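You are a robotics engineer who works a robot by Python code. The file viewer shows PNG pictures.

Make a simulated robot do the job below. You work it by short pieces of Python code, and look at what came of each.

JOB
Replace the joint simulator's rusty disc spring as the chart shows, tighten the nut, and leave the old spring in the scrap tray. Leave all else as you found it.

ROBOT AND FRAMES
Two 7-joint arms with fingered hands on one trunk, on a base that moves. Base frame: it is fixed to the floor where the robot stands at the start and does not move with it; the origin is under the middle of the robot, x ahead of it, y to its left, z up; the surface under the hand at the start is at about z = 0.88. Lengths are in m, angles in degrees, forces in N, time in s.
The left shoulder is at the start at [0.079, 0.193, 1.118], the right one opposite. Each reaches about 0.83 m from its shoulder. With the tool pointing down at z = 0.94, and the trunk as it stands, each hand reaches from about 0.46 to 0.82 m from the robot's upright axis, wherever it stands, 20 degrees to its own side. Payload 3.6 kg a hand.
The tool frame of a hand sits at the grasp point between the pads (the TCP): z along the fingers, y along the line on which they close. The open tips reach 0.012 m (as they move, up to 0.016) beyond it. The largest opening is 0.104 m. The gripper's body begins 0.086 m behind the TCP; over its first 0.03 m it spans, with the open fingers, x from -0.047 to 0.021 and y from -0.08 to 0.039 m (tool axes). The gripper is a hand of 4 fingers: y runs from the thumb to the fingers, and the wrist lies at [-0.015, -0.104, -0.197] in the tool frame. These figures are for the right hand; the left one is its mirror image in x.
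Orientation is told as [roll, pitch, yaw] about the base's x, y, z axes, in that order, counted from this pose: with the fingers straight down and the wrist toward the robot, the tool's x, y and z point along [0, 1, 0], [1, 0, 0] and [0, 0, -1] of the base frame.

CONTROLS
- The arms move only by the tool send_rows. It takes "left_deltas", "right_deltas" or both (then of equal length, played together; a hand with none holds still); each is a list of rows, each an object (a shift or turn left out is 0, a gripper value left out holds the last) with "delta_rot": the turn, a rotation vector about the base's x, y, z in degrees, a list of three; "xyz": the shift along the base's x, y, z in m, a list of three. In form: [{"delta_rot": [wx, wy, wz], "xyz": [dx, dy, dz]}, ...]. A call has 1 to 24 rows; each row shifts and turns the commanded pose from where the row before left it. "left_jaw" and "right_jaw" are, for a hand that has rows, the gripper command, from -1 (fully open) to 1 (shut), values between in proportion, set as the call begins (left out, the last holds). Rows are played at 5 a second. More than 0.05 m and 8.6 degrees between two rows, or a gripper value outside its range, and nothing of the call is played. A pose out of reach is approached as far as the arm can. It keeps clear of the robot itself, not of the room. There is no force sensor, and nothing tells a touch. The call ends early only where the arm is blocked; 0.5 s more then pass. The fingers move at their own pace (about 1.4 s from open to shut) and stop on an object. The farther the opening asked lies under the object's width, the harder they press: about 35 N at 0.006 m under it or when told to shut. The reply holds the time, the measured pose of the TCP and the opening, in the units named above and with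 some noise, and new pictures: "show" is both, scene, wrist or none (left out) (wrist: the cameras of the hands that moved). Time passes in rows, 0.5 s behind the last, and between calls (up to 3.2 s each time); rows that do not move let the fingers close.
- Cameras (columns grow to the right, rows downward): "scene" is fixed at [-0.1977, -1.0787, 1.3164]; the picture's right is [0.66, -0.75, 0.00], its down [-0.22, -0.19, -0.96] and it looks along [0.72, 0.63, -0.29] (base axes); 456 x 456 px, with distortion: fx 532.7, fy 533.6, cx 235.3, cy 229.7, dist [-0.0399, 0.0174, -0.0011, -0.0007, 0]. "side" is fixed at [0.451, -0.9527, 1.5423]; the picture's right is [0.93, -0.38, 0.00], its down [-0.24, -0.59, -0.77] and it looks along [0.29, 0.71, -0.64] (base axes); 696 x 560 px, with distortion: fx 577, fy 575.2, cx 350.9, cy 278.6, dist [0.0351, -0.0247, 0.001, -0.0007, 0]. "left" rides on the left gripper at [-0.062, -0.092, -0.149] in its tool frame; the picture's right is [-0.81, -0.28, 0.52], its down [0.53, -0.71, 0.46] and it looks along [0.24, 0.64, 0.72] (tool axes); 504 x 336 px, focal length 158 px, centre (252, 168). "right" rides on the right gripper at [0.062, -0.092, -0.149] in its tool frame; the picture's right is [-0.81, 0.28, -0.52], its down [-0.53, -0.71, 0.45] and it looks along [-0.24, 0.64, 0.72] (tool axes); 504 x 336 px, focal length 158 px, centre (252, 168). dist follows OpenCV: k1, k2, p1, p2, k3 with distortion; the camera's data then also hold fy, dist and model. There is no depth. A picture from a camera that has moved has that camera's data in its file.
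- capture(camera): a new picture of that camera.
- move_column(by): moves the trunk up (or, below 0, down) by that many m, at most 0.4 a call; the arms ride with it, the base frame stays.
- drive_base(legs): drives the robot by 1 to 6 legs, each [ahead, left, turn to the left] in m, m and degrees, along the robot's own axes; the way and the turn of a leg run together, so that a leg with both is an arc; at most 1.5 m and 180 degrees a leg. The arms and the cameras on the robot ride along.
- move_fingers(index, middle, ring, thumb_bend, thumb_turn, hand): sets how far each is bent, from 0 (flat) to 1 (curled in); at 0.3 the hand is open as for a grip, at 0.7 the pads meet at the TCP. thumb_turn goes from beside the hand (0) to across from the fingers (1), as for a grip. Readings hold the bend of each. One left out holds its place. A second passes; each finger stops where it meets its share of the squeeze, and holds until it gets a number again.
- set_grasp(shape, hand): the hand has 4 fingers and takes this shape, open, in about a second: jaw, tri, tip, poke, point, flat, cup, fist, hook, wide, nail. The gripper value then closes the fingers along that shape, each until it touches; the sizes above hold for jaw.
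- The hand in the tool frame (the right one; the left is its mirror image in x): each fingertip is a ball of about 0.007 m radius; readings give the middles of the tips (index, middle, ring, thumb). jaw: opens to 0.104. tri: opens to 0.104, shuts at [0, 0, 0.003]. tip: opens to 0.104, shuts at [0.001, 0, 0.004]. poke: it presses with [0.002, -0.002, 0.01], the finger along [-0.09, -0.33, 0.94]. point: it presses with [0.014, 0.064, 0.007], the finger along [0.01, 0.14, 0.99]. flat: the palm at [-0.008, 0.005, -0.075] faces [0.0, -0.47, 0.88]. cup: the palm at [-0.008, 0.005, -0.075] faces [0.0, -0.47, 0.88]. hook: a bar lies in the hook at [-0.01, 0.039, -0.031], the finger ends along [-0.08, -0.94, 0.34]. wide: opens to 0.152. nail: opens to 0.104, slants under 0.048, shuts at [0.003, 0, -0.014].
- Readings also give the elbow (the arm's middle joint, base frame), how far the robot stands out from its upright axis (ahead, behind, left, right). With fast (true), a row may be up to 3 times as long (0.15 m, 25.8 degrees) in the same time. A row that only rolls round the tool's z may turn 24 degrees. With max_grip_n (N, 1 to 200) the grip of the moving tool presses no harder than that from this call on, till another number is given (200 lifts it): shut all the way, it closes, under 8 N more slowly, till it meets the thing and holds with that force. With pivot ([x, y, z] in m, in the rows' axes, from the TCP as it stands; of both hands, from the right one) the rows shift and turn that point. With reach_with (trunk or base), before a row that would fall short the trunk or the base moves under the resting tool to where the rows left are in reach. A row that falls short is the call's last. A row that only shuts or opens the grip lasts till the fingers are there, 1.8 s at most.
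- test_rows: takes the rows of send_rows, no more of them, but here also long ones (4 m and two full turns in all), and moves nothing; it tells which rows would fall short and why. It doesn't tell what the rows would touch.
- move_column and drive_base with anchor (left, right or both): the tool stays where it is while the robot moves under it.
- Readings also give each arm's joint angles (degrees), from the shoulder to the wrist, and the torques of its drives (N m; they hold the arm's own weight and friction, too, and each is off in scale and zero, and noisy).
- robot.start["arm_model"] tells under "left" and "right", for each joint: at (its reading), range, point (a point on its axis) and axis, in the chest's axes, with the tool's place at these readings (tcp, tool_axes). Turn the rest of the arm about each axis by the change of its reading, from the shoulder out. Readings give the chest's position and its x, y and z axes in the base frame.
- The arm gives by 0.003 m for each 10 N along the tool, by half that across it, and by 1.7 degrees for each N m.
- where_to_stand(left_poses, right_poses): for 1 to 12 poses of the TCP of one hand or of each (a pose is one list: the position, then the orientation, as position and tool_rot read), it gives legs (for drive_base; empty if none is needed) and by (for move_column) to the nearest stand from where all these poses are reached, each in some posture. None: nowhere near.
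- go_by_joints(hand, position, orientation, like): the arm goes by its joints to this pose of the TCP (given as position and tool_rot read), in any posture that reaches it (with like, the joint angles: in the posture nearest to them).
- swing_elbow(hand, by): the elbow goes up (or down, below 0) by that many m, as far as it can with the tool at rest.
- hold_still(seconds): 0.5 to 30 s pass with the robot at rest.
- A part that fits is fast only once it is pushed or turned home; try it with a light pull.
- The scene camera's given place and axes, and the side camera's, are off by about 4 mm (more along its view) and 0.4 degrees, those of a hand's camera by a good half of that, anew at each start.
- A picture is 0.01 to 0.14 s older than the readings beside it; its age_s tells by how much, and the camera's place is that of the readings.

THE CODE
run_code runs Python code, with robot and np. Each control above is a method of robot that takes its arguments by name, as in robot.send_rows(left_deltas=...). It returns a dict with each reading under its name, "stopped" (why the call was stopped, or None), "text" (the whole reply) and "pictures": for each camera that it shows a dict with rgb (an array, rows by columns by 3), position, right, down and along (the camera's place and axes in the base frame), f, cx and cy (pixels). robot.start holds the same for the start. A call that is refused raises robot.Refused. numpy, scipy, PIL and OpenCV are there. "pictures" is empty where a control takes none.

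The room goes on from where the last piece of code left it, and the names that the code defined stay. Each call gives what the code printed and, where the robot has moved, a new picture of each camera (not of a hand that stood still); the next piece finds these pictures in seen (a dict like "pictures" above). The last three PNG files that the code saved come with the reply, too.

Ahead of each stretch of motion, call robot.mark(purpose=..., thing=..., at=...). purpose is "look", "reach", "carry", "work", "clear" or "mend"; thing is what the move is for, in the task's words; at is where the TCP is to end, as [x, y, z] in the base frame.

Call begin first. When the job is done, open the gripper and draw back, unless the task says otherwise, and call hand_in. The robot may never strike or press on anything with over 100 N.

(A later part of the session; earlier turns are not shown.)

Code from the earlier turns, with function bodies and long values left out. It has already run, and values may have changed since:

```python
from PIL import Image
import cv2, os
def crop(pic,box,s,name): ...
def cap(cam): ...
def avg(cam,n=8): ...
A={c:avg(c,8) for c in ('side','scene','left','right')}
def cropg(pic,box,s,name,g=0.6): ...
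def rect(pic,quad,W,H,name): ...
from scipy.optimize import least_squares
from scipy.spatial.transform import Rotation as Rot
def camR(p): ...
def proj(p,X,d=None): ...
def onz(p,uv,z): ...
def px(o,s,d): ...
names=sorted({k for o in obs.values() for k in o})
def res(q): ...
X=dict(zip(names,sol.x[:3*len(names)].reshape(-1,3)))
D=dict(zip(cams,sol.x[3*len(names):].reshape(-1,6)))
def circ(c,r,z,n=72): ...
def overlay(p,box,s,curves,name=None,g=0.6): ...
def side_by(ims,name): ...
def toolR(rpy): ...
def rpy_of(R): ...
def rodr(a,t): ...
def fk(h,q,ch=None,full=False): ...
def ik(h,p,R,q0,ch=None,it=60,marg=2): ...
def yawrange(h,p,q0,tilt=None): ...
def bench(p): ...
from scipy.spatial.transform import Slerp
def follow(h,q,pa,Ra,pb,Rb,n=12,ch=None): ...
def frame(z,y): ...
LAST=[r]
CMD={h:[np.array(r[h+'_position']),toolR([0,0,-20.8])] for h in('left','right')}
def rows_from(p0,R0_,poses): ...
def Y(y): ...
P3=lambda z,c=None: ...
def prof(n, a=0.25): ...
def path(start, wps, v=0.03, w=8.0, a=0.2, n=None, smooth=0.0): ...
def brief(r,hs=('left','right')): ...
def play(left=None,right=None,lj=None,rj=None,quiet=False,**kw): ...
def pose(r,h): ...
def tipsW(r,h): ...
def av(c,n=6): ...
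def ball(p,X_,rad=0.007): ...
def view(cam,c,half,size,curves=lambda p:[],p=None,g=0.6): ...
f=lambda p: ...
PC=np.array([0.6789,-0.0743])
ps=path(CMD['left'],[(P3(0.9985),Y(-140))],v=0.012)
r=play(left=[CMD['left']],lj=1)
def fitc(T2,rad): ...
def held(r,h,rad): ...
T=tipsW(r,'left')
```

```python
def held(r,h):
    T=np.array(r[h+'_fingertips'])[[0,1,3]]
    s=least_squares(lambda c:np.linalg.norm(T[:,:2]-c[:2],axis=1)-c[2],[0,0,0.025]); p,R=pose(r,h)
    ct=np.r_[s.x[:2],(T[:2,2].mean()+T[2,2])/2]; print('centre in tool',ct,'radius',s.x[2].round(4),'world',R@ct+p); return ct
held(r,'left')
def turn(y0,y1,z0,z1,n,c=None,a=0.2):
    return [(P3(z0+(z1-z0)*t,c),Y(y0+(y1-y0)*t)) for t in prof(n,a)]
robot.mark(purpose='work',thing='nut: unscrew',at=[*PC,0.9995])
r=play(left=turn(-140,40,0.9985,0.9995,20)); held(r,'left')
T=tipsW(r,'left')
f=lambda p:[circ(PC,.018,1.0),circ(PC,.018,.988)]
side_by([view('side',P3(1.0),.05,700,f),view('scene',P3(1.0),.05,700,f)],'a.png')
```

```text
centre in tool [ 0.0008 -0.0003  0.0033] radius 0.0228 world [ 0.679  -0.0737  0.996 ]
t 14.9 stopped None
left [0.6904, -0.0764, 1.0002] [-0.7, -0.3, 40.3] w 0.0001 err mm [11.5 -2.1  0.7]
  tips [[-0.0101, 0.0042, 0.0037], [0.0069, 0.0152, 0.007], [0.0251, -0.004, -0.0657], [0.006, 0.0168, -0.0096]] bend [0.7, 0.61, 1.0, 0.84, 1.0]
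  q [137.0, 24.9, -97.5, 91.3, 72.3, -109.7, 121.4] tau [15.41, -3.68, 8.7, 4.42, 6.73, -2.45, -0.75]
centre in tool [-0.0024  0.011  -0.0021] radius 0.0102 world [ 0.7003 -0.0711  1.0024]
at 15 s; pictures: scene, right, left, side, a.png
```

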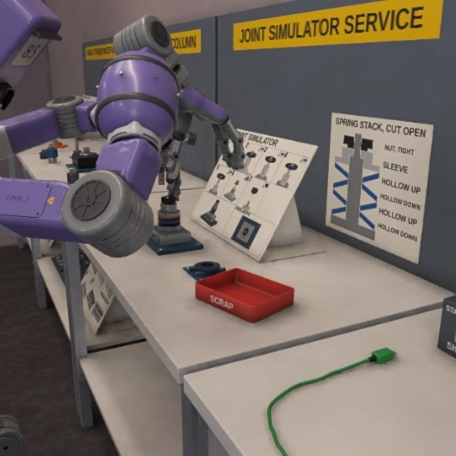

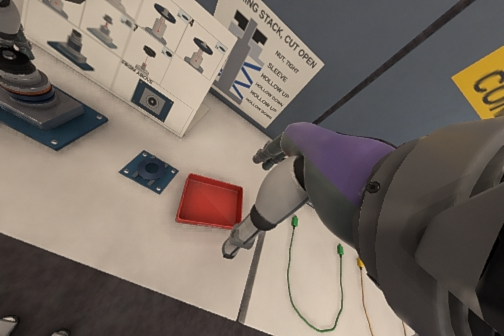

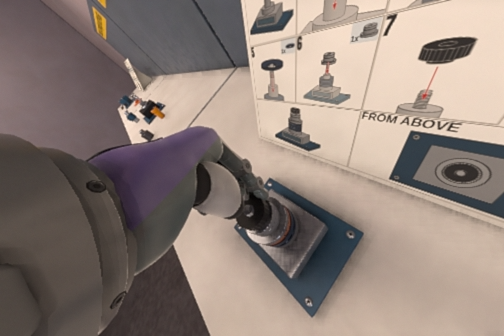

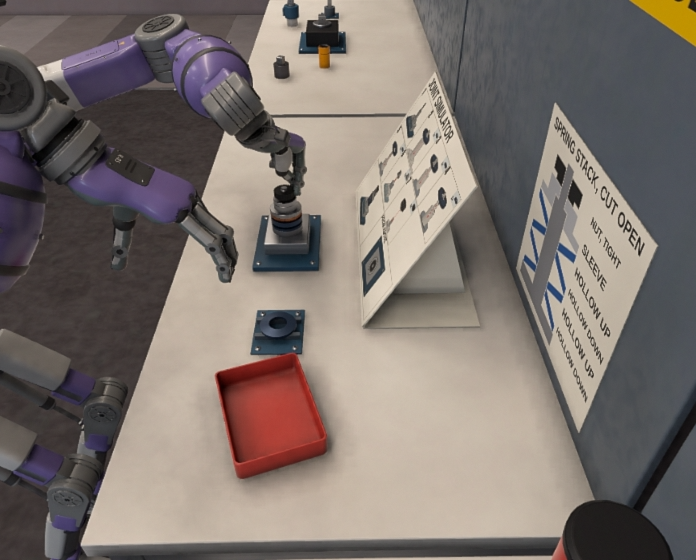

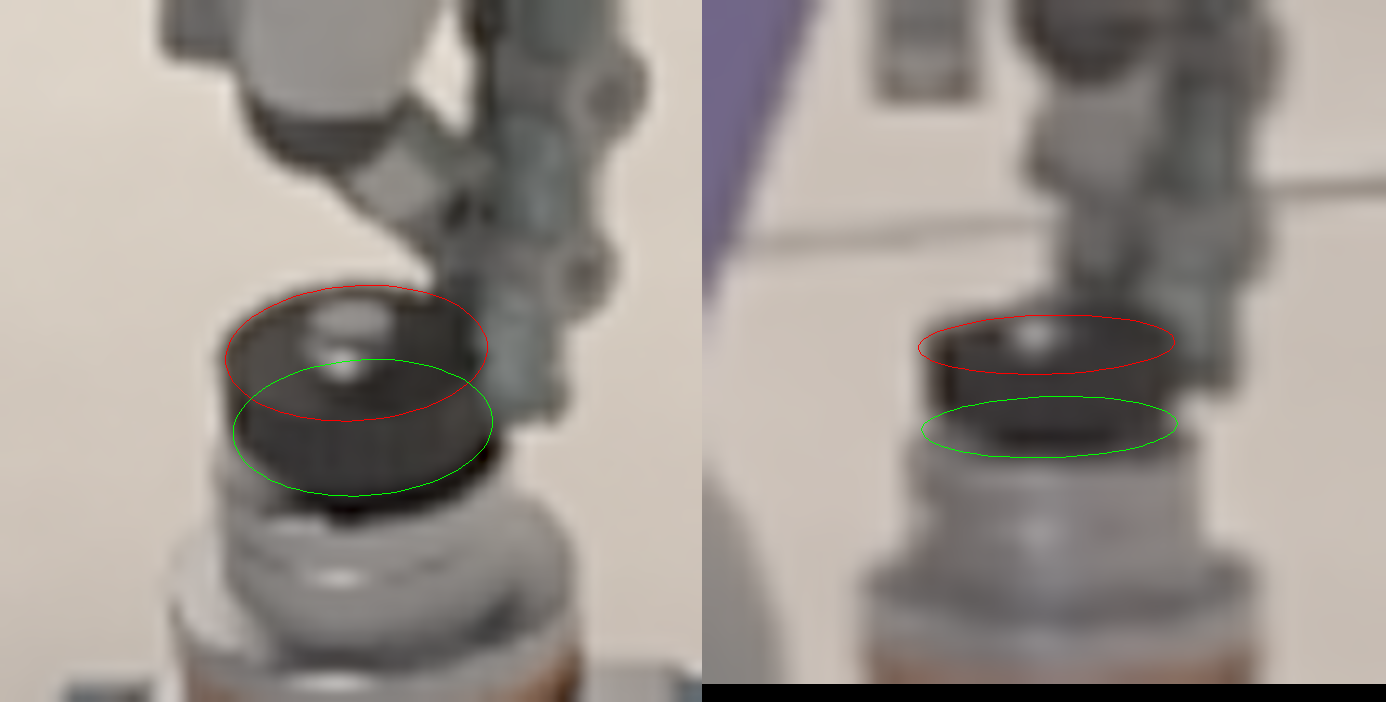

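```python
B={c:av(c,8) for c in('side','scene','left','right')}
side_by([cropg(A['side'],(268,180,306,220),18,None),cropg(B['side'],(268,180,306,220),18,None)],'a.png')
side_by([cropg(A['scene'],(152,190,186,224),20,None),cropg(B['scene'],(152,190,186,224),20,None)],'b.png')
side_by([cropg(B['left'],(225,175,315,265),8,None),cropg(B['left'],(280,0,504,200),3,None,1)],'c.png')
for c,xs,ys in(('side',(277,281),(182,206)),('side',(283,287),(182,206)),('scene',(162,165),(192,210))):
    print(c); print(A[c]['f32'][ys[0]:ys[1],xs[0]:xs[1]].mean((1,2)).round()); print(B[c]['f32'][ys[0]:ys[1],xs[0]:xs[1]].mean((1,2)).round())
```

```text
side
[197. 199. 197. 137.  65.  48.  49.  54.  53.  48.  48.  49.  43.  26.  26.  25.  26.  41.  59.  60.  61. 116. 107. 105.]
[177. 178. 175. 118.  49.  32.  33.  38.  36.  32.  32.  32.  27.  20.  20.  19.  19.  28.  34.  29.  41. 100.  89.  84.]
side
[198. 200. 138.  58. 118. 140. 106.  68. 121. 103.  51.  44.  46.  30.  25.  25.  25.  26.  30.  32.  33.  69. 113. 111.]
[179. 180. 122.  40.  71.  93.  74.  43.  66.  54.  20.  14.  16.  20.  21.  20.  21.  20.  15.   6.   9.  49.  97.  95.]
scene
[142. 160. 164. 162.  99.  42.  27.  22.  20.  23.  36.  47.  62.  86.  80.  85.  94.  78.]
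[141. 158. 157. 154.  93.  36.  22.  19.  17.  20.  33.  46.  59.  72.  65.  65.  66.  63.]
at 15 s; pictures: a.png, b.png, c.png
```

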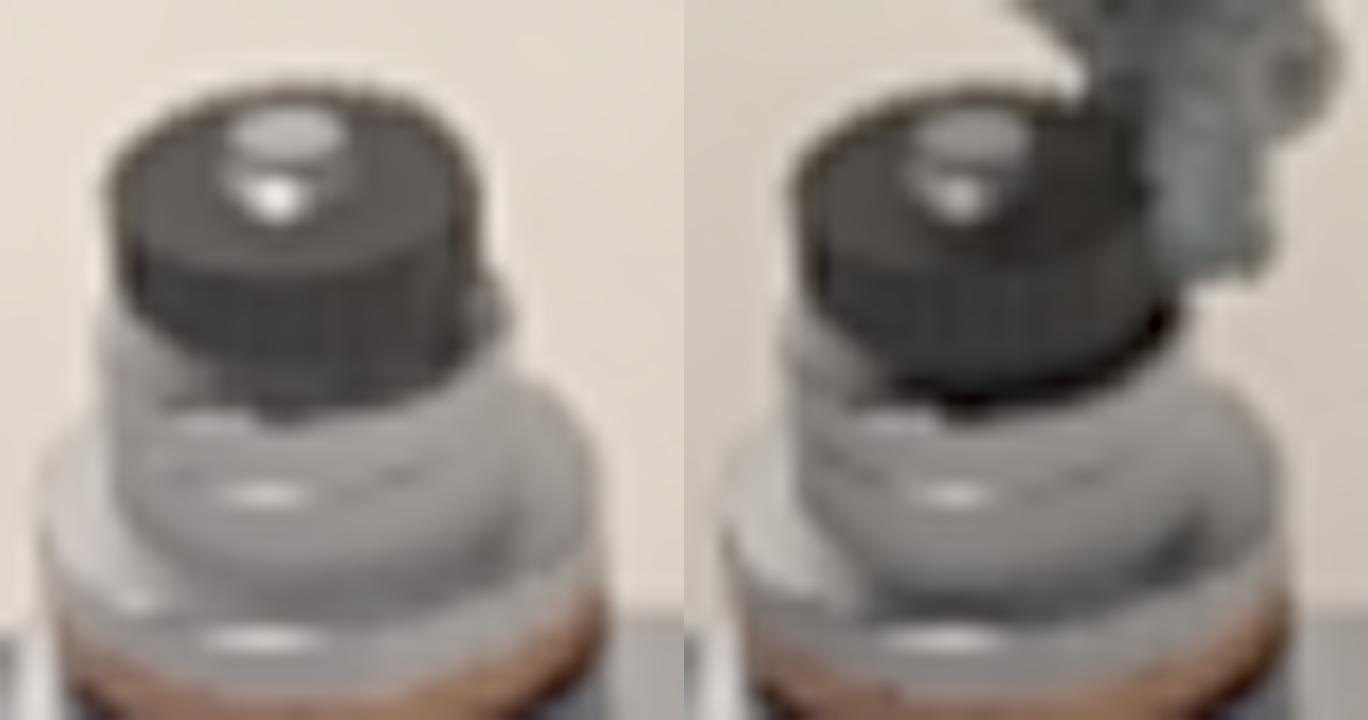

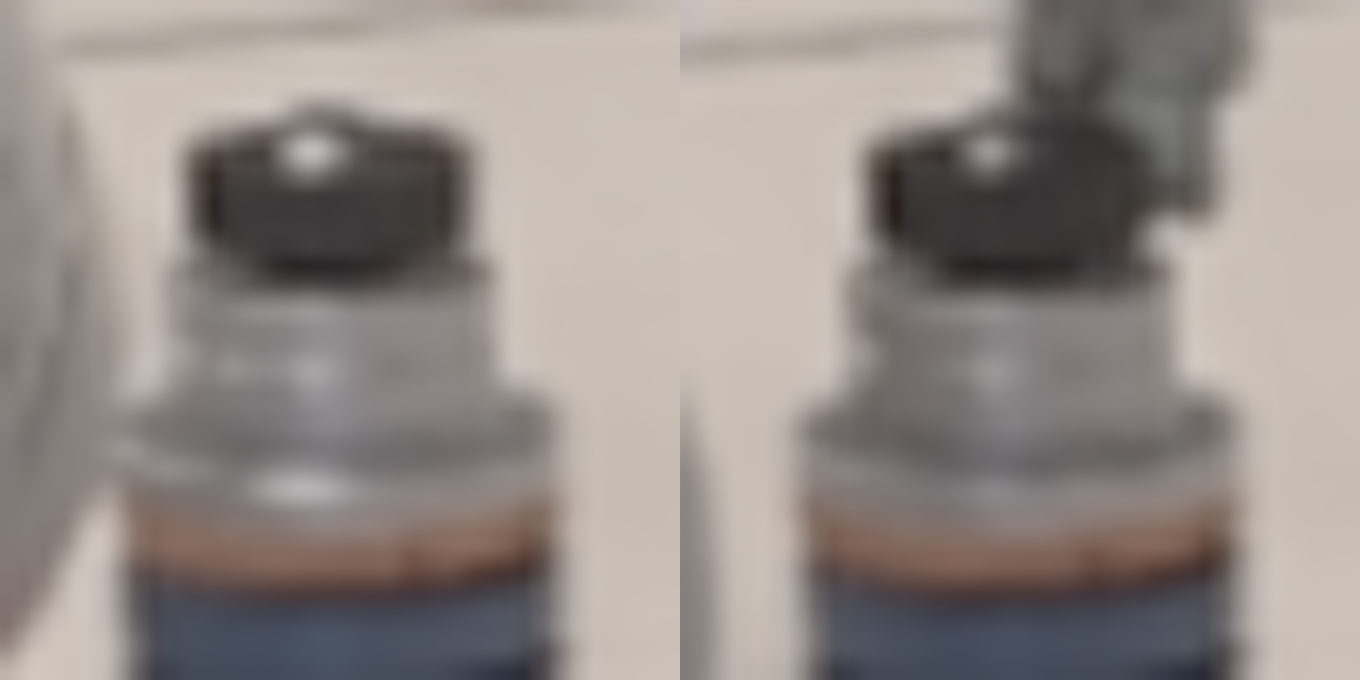

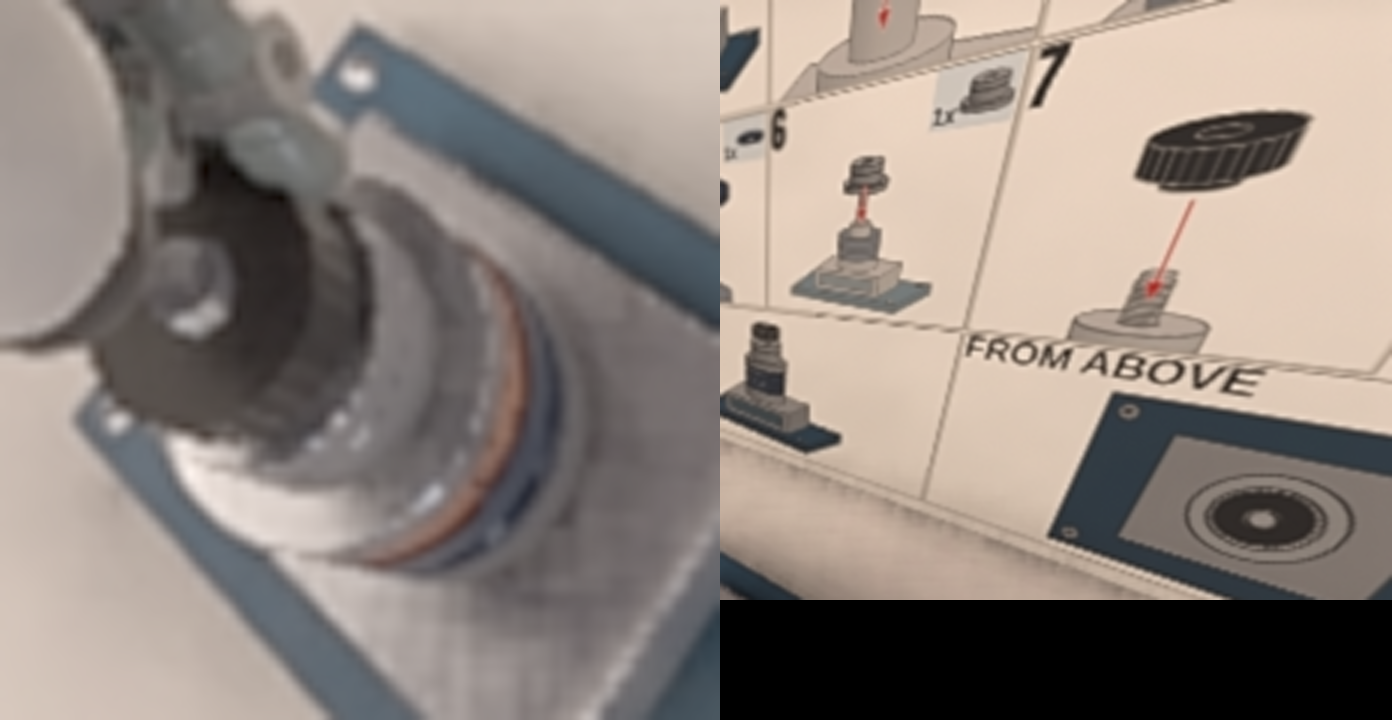

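```python
p=av('left',16)
# easel plane from its corners in the two fixed cameras
def tri(pairs):
    s=least_squares(lambda X_:np.concatenate([proj(c,X_)[0]-np.array(uv) for c,uv in pairs]),[0.7,-0.1,1.0]); return s.x,np.abs(s.fun).max()
E=[tri([(A['scene'],a),(A['side'],b)]) for a,b in(((235,128),(435,70)),((318,146),(478,188)),((261,262),(362,327)),((191,219),(357,194)))]
print(E)
E=np.array([e[0] for e in E]); W_=np.linalg.norm(E[1]-E[0]); H_=np.linalg.norm(E[3]-E[0]); print(W_,H_)
def rectE(p,u0,u1,v0,v1,n):
    u,v=np.meshgrid(np.linspace(u0,u1,n),np.linspace(v0,v1,int(n*(v1-v0)*H_/((u1-u0)*W_))))
    X_=E[0]+u.reshape(-1,1)*((E[1]-E[0]+E[2]-E[3])/2)+v.reshape(-1,1)*((E[3]-E[0]+E[2]-E[1])/2)
    uv=(proj(p,X_)-.5).reshape(*u.shape,2).astype(np.float32)
    return Image.fromarray(np.clip(cv2.remap(p['f32'],uv[...,0],uv[...,1],cv2.INTER_CUBIC),0,255).astype(np.uint8))
rectE(p,0,0.8,0.1,1,1300).save('a.png'); rectE(p,0.52,0.68,0.44,0.72,900).save('b.png')
def con(p,box,s,lo,hi):
    a=p['f32'][box[1]:box[3],box[0]:box[2]].mean(2); a=cv2.resize(a,None,fx=s,fy=s,interpolation=cv2.INTER_CUBIC); return Image.fromarray(np.clip((a-lo)/(hi-lo)*255,0,255).astype(np.uint8)).convert('RGB')
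side_by([con(A['side'],(270,182,300,208),22,15,40),con(B['side'],(270,182,300,208),22,10,32)],'c.png')
```

```text
[(array([ 1.0055, -0.0101,  1.1478]), np.float64(0.41788738804298475)), (array([ 0.8544, -0.4031,  1.1454]), np.float64(0.11377399606561767)), (array([ 0.7162, -0.3467,  0.8867]), np.float64(1.249959544871274)), (array([0.8692, 0.0421, 0.8823]), np.float64(0.3436945555951638))]
0.4210845162295648 0.3028944224613874
at 15 s; pictures: a.png, b.png, c.png
```

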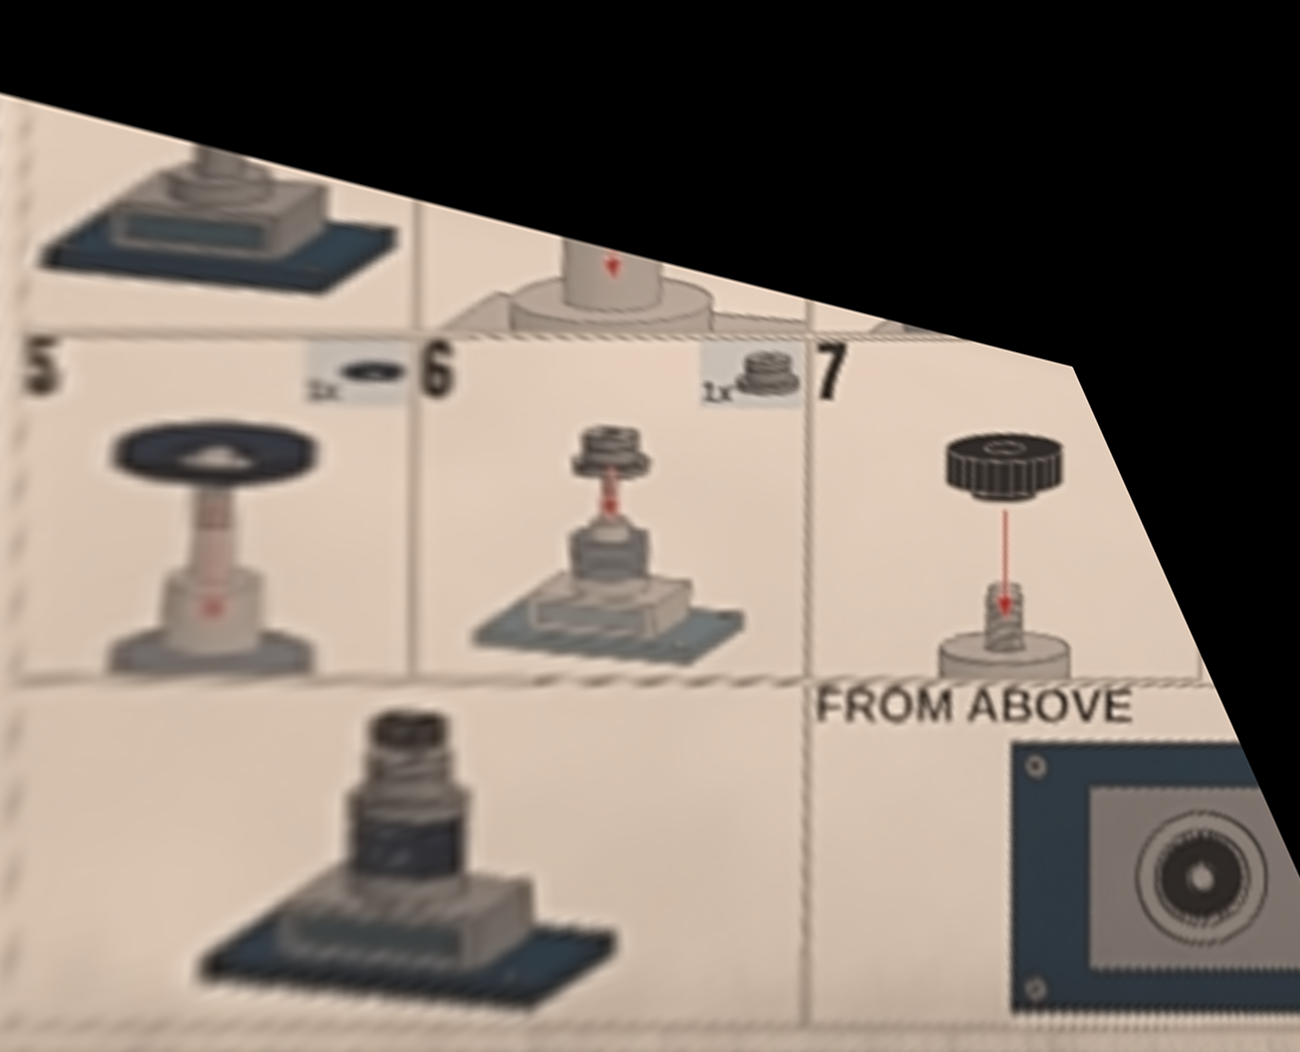

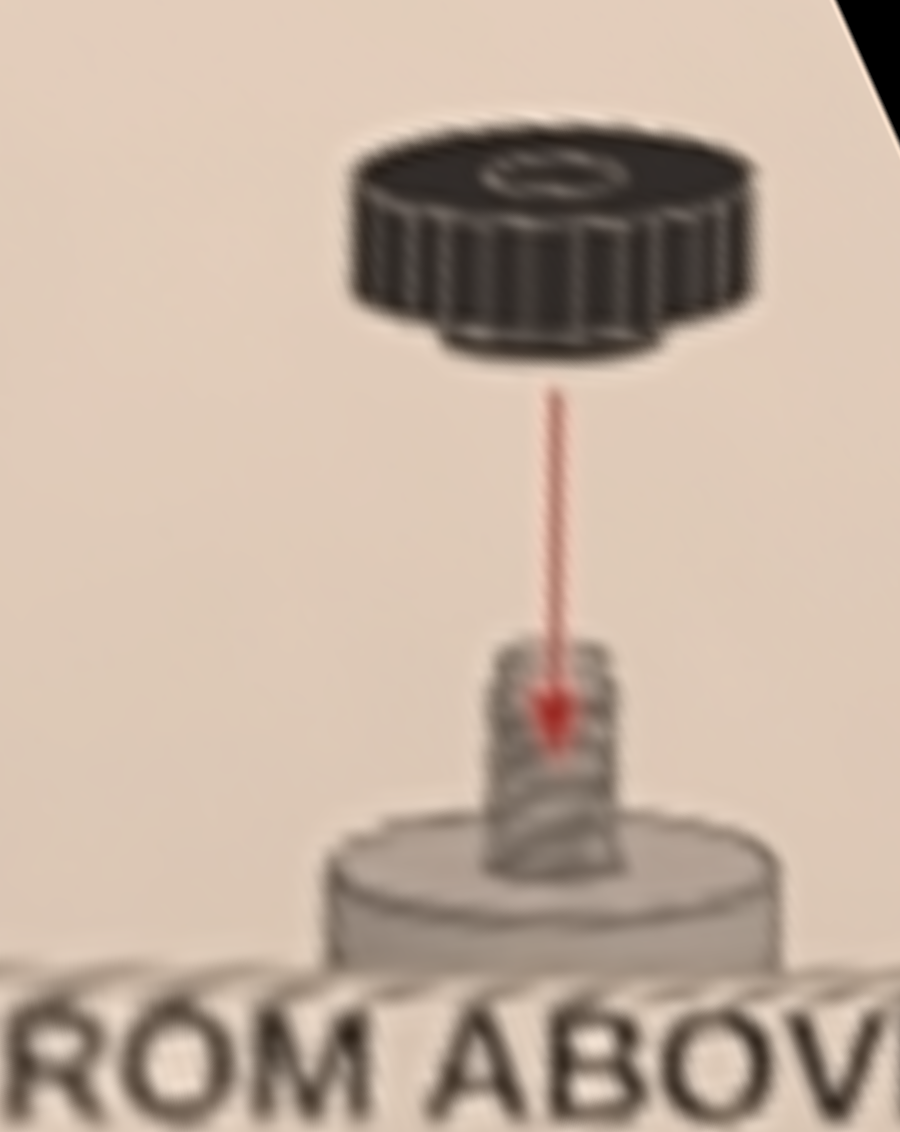

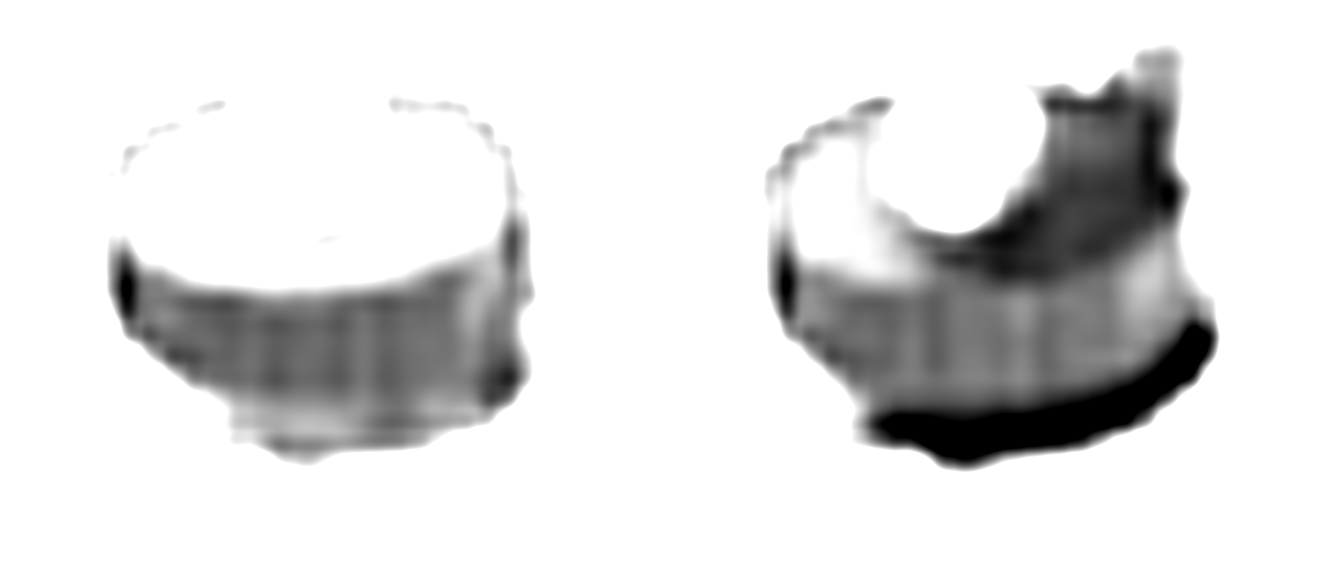

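```python
robot.mark(purpose='mend',thing='nut: slipped grip, take it again deeper',at=[*PC,0.9945])
r=robot.move_fingers(index=0.47,middle=0.47,hand='left'); brief(r,['left'])
```

```text
t 16.2 stopped None
left [0.6798, -0.0747, 1.0] [0.2, 0.0, 40.1] w 0.0091 err mm [ 0.9 -0.4  0.5]
  tips [[-0.01, 0.0372, 0.0037], [0.0086, 0.0361, 0.0049], [0.0251, -0.004, -0.0657], [-0.0041, 0.0302, -0.0185]] bend [0.47, 0.47, 1.0, 0.91, 1.0]
  q [137.0, 25.0, -97.2, 92.4, 73.4, -110.5, 121.8] tau [17.61, -1.37, 8.35, -3.39, -0.76, -0.17, 0.04]
at 16 s; pictures: scene, right, left, side
```

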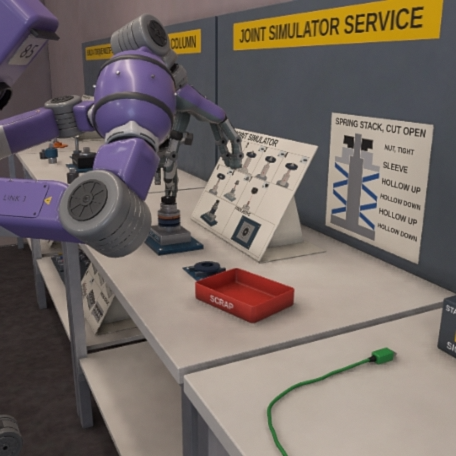

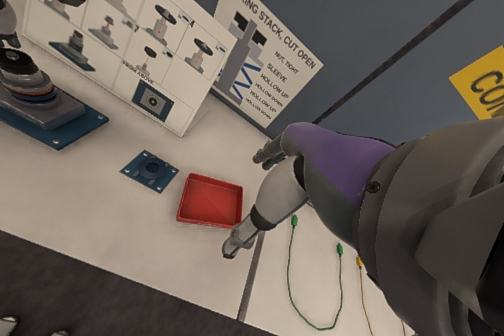

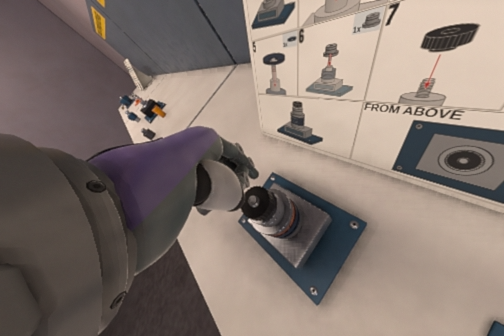

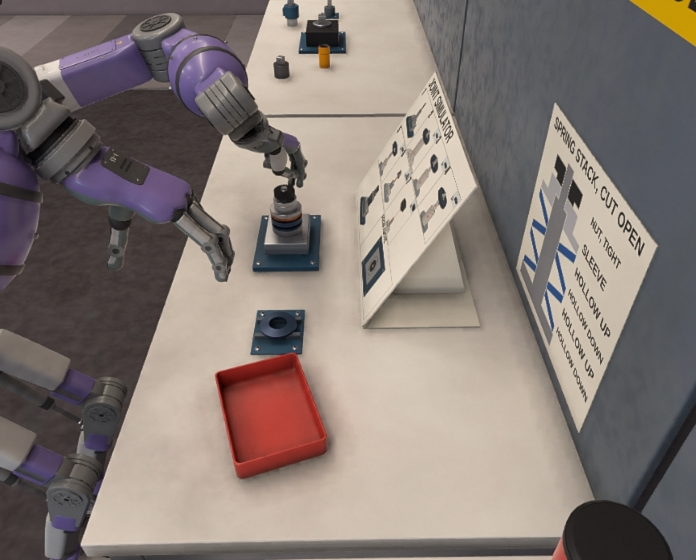

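```python
L1=av('left',12); T=tipsW(r,'left')
cv_=[circ(PC,.018,1.000),circ(PC,.018,0.988),circ(PC,.020,0.984),circ(PC,.028,0.964),circ(PC,.028,0.958),circ(PC,.005,1.005)]+[X[k][None] for k in names if k[0]=='m']+[ball(L1,T[0])]
overlay(L1,(225,165,375,310),8,cv_,'a.png')
overlay(L1,(235,175,315,255),14,[],'b.png')
```

```text
at 16 s; pictures: a.png, b.png
```

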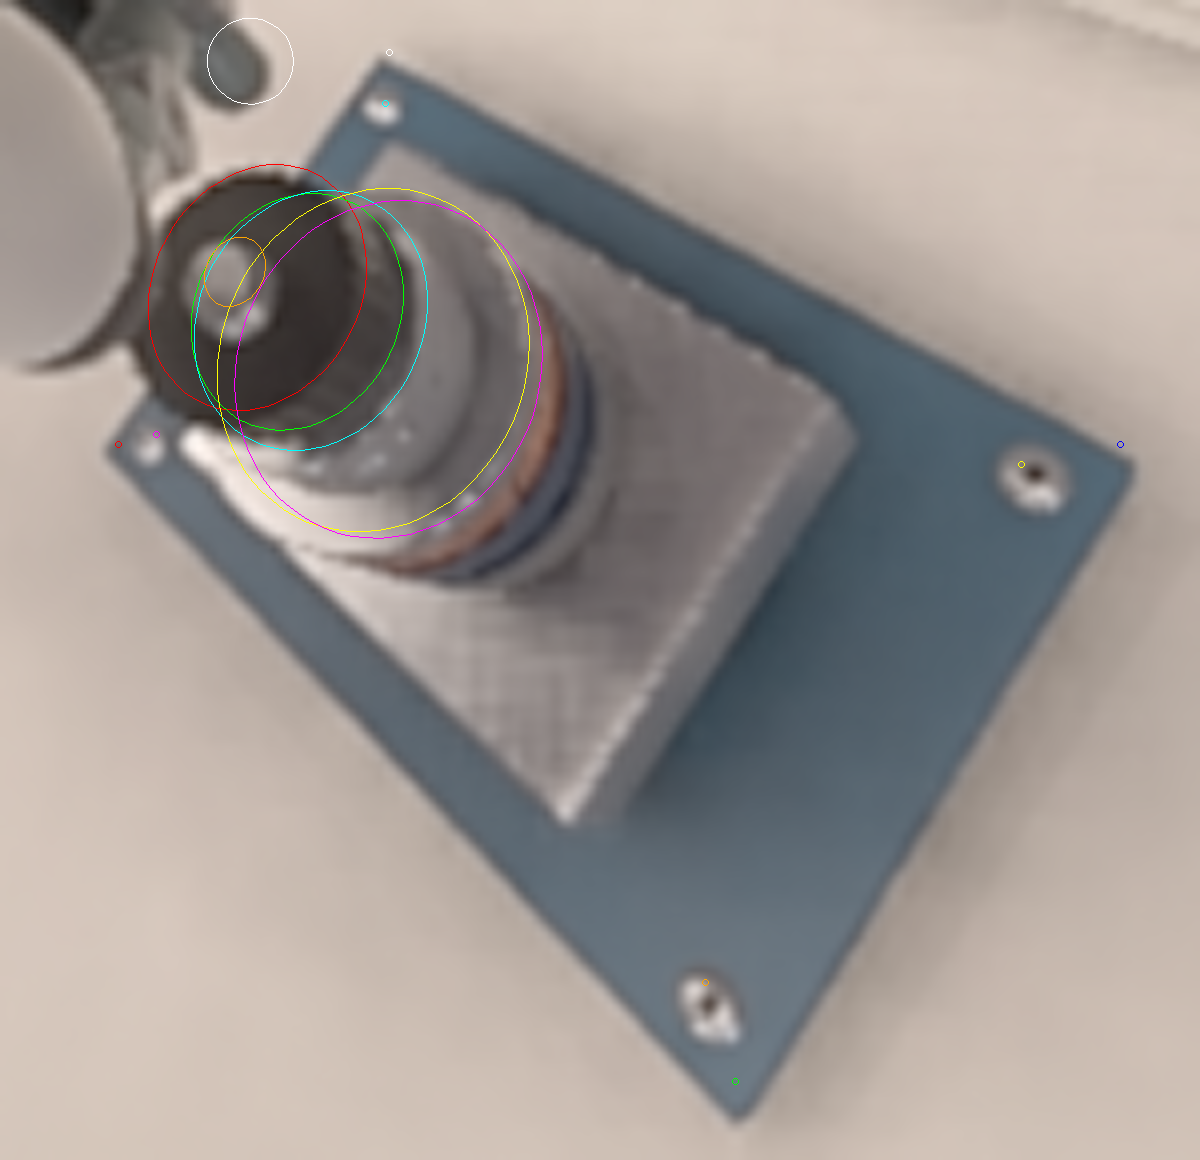

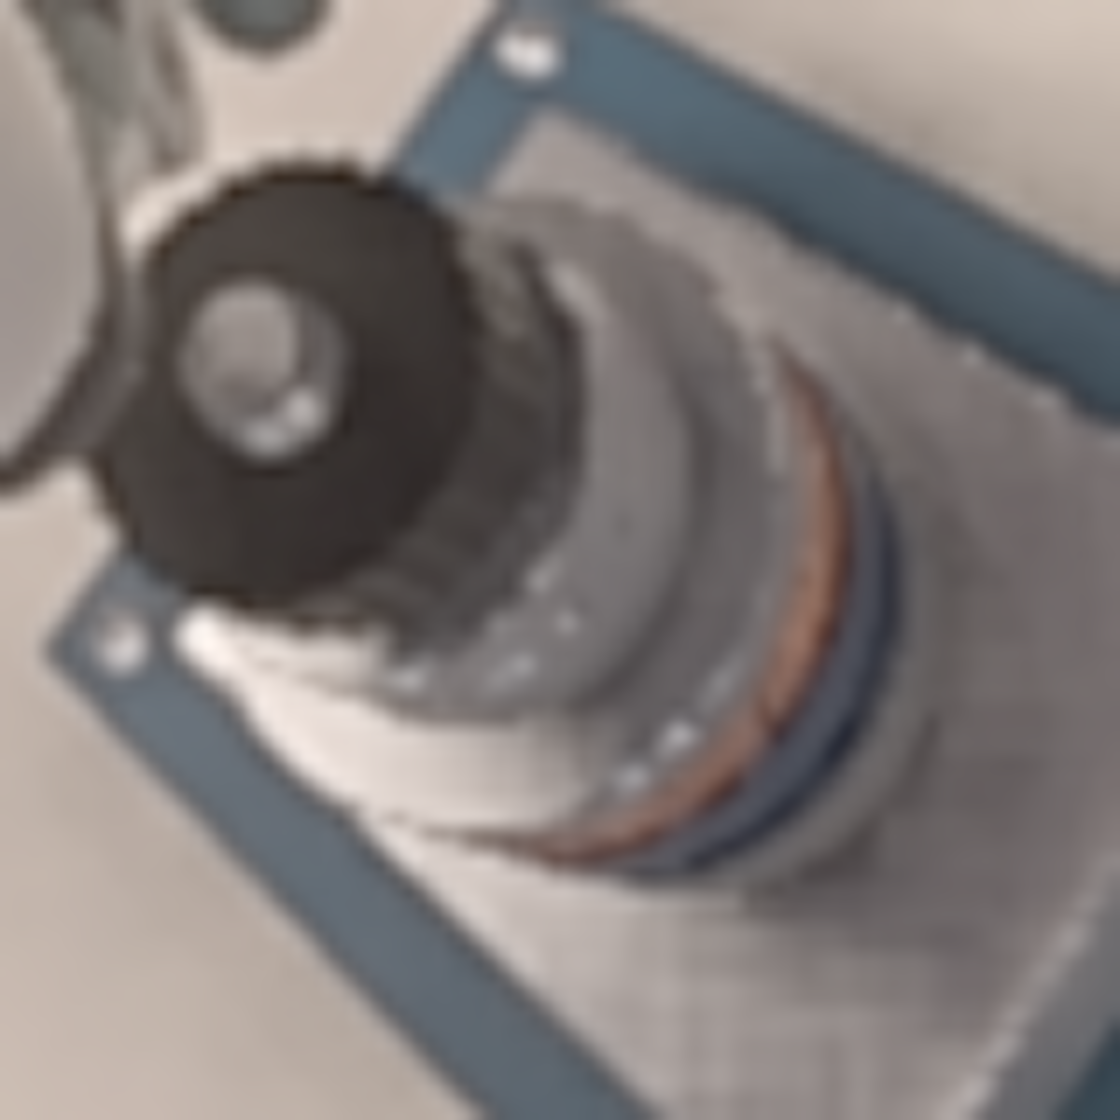

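```python
ps=[(P3(1.010),Y(40)),(P3(1.020),Y(37)),(P3(1.023),Y(31))]
ys=31+(-110-31)*prof(13,0.2); zs=np.r_[[1.023]*4,1.023+(0.9945-1.023)*prof(9,0.3)]
ps+=[(P3(z),Y(y)) for z,y in zip(zs,ys)]
try:
    r=play(left=ps,lj=-0.15)
except robot.Refused as e: print('refused',e)
```

```text
refused row 9 steps farther than a row can; nothing moved
at 16 s; pictures: scene, side
```

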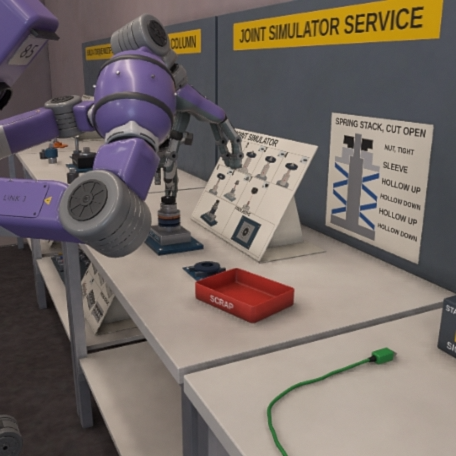

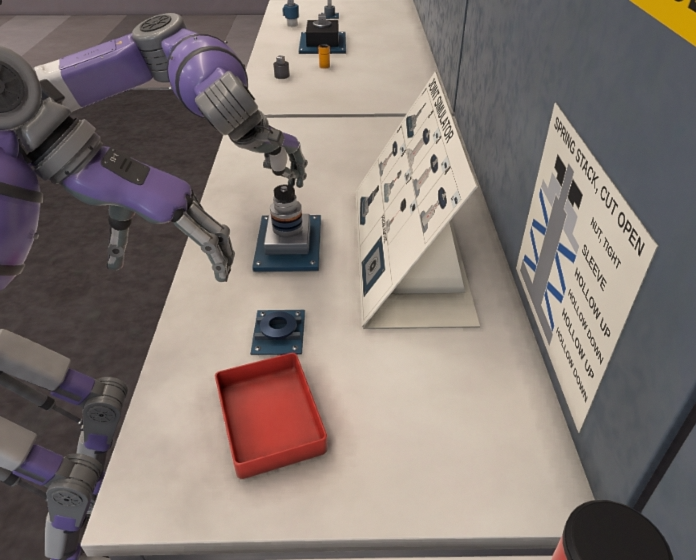

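```python
ys=[40,37,31,19,4,-11,-26,-41,-56,-70,-82,-90,-98,-104,-108,-110]
zs=[1.010,1.020,1.023]+[1.023]*8+[1.017,1.009,1.002,0.997,0.9945]
r=play(left=[(P3(z),Y(y)) for z,y in zip(zs,ys)],lj=-0.15)
r_free=r
L2=av('left',8)
r=play(left=[CMD['left']],lj=1); held(r,'left'); r_grip=r
T=tipsW(r,'left')
f=lambda p:[ball(p,T[i]) for i in(0,1,3)]+[circ(PC,.018,1.0)]
L3=av('left',8)
side_by([view('side',P3(1.0),.05,600,f),view('left',P3(1.0),.05,700,p=L3)],'a.png')
```

```text
t 19.7 stopped None
left [0.6789, -0.0746, 0.9952] [0.1, 0.0, -110.1] w 0.0599 err mm [ 0.  -0.3  0.7]
  tips [[-0.0073, 0.0378, 0.004], [0.0092, 0.0369, 0.0039], [0.025, -0.007, -0.0549], [-0.0001, -0.0384, 0.0036]] bend [0.47, 0.47, 0.95, 0.47, 1.0]
  q [124.4, 40.5, -79.8, 75.6, 118.6, -79.6, -53.7] tau [18.12, -1.61, 8.65, -1.27, 0.52, 0.24, -0.04]
t 21.8 stopped None
left [0.6803, -0.0749, 0.9953] [0.3, -0.2, -110.0] w 0.0252 err mm [ 1.4 -0.6  0.8]
  tips [[-0.009, 0.0223, 0.0037], [0.0086, 0.0235, 0.0041], [0.0251, -0.0073, -0.061], [0.0012, -0.0221, 0.0034]] bend [0.59, 0.58, 0.99, 0.58, 1.0]
  q [124.3, 40.6, -79.8, 75.8, 118.6, -79.4, -53.6] tau [17.61, 0.11, 8.81, -1.78, -0.05, 0.28, 0.0]
centre in tool [0.0013 0.0013 0.0037] radius 0.0234 world [ 0.6811 -0.0766  0.9917]
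at 22 s; pictures: scene, left, side, a.png
```

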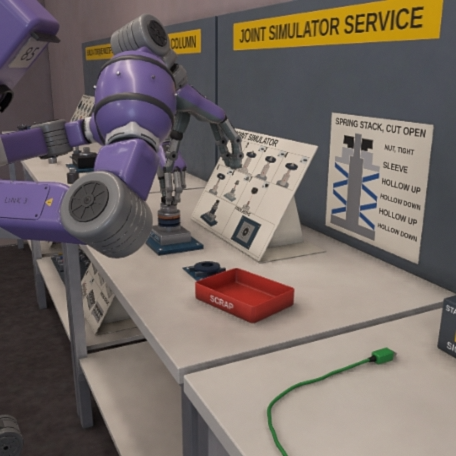

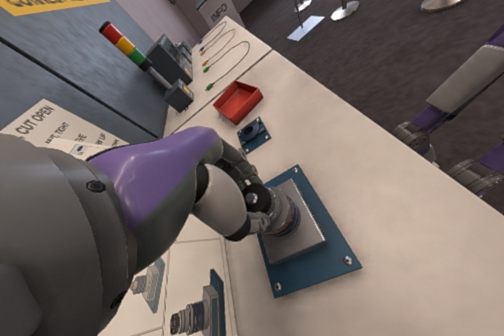

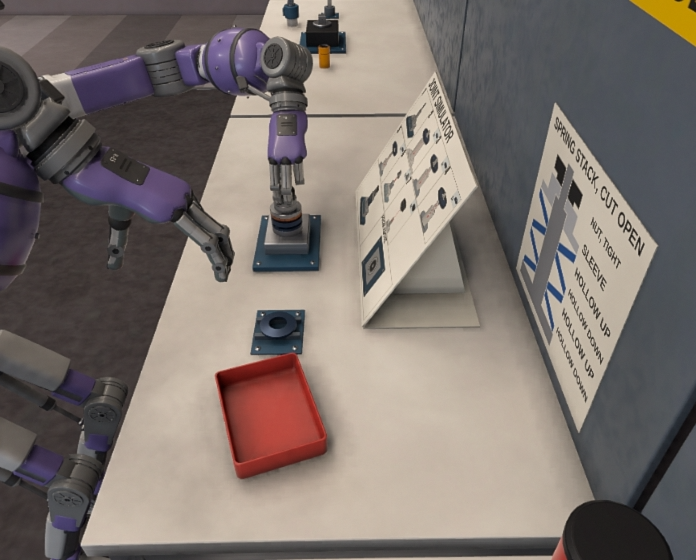

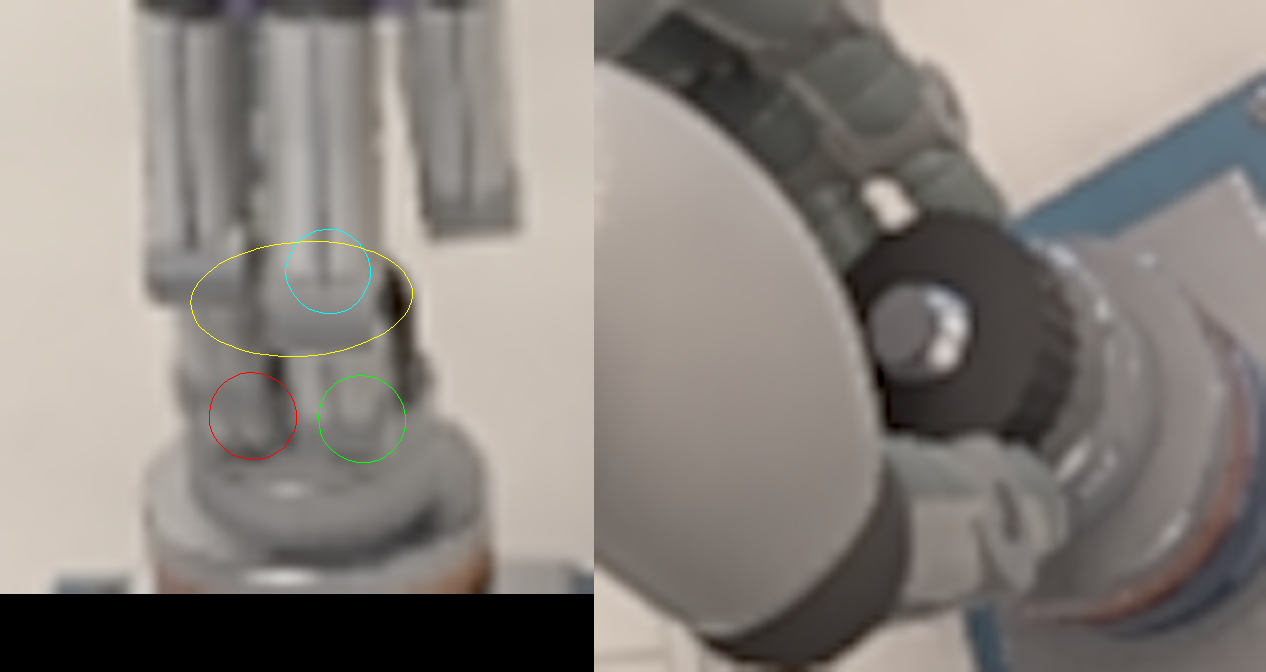

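```python
def chest(r): return [np.array(r['chest position']),np.array(r['chest axes']).T]
def wrench(r,r0,h='left'):
    q=r[h+'_joint angles']; pp,RR,pts,axs=fk(h,q,chest(r),True)
    J=np.vstack([np.cross(axs,pp-pts).T,axs.T]); dt=np.array(r[h+'_joint torques'])-np.array(r0[h+'_joint torques'])
    sg=np.array([.7,.7,.4,.3,.12,.12,.03]); w=np.linalg.lstsq(np.vstack([J.T/sg[:,None],np.diag([1/30,1/30,1/30,1/.5,1/.5,1/2])]),np.r_[dt/sg,np.zeros(6)],rcond=None)[0]
    print('force on world',w[:3].round(1),'moment',w[3:].round(2)); return w
robot.mark(purpose='work',thing='nut: break loose and unscrew',at=[*PC,0.9945])
r=play(left=turn(-110,-90,0.9945,0.9945,7,a=0.25)); held(r,'left'); wrench(r,r_free)
L4=av('left',8)
side_by([cropg(L3,(236,174,286,224),14,None,.45),cropg(L4,(236,174,286,224),14,None,.45)],'a.png')
```

```text
t 23.7 stopped None
left [0.6809, -0.0748, 0.9952] [0.1, -0.3, -90.4] w 0.0236 err mm [ 2.  -0.5  0.7]
  tips [[-0.0121, 0.0189, 0.0044], [0.0129, 0.0196, 0.0037], [0.0253, -0.0051, -0.0655], [0.0052, -0.021, 0.003]] bend [0.59, 0.6, 1.0, 0.58, 1.0]
  q [126.5, 46.5, -83.3, 87.3, 111.0, -67.4, -30.5] tau [15.91, -1.32, 9.65, -1.65, 0.95, 0.3, 0.2]
centre in tool [0.0009 0.0008 0.0035] radius 0.0223 world [ 0.6818 -0.0757  0.9917]
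force on world [0.3 0.5 0.1] moment [-0.36  0.44 -0.01]
at 24 s; pictures: scene, left, side, a.png
```

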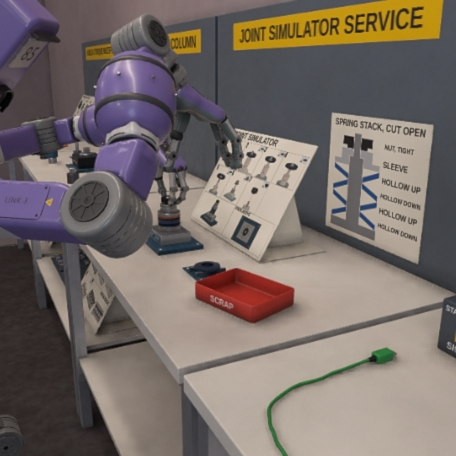

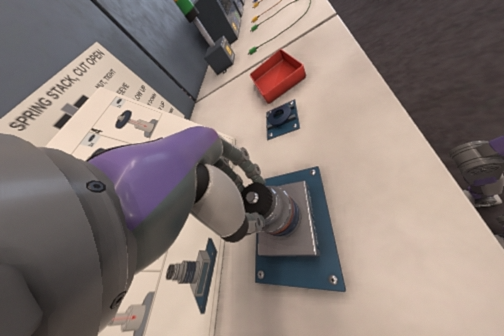

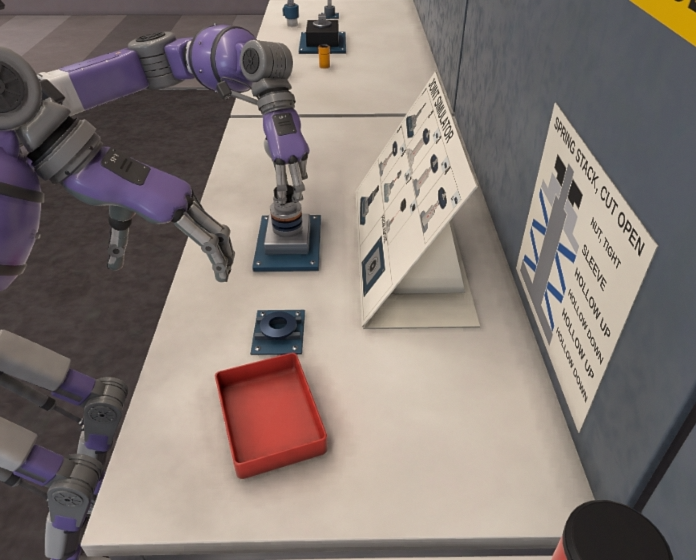

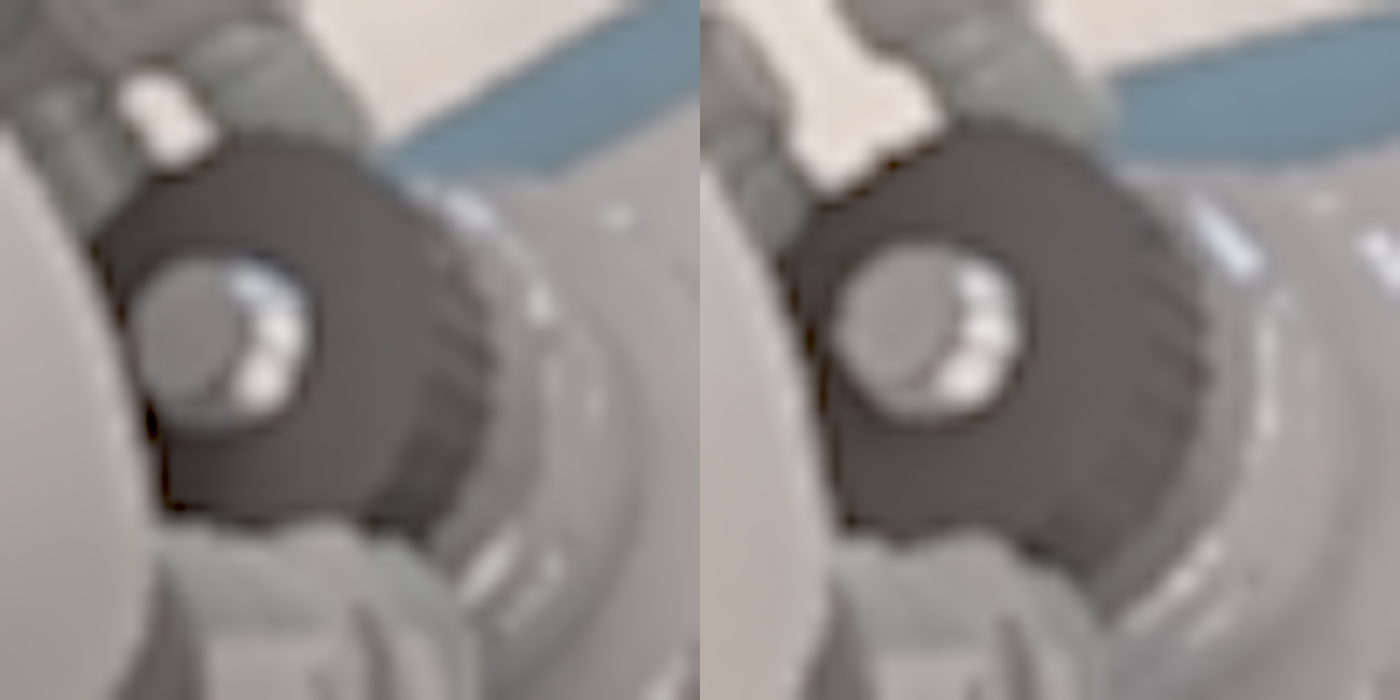

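```python
mk=lambda p:[X[k][None] for k in names if k[0]=='m']+[P3(1.005)[None]]
side_by([overlay(L2,(235,155,370,305),6,mk(L2),g=0.8),overlay(L4,(235,155,370,305),6,mk(L4),g=0.8)],'a.png')
side_by([overlay(L3,(235,155,370,305),6,mk(L3),g=0.8),overlay(L1,(225,165,375,310),6,[],g=0.8)],'b.png')
ps=[cap('left') for i in range(5)]
print([p['position'] for p in ps]); print(L2['position'],L3['position'],L4['position'])
```

```text
[array([0.6187, 0.0189, 1.1451]), array([0.6187, 0.0189, 1.1451]), array([0.6187, 0.0189, 1.1451]), array([0.6187, 0.0189, 1.1451]), array([0.6187, 0.0189, 1.1451])]
[0.6522 0.0337 1.1443] [0.6517 0.0343 1.1462] [0.6187 0.0189 1.1451]
at 24 s; pictures: a.png, b.png
```

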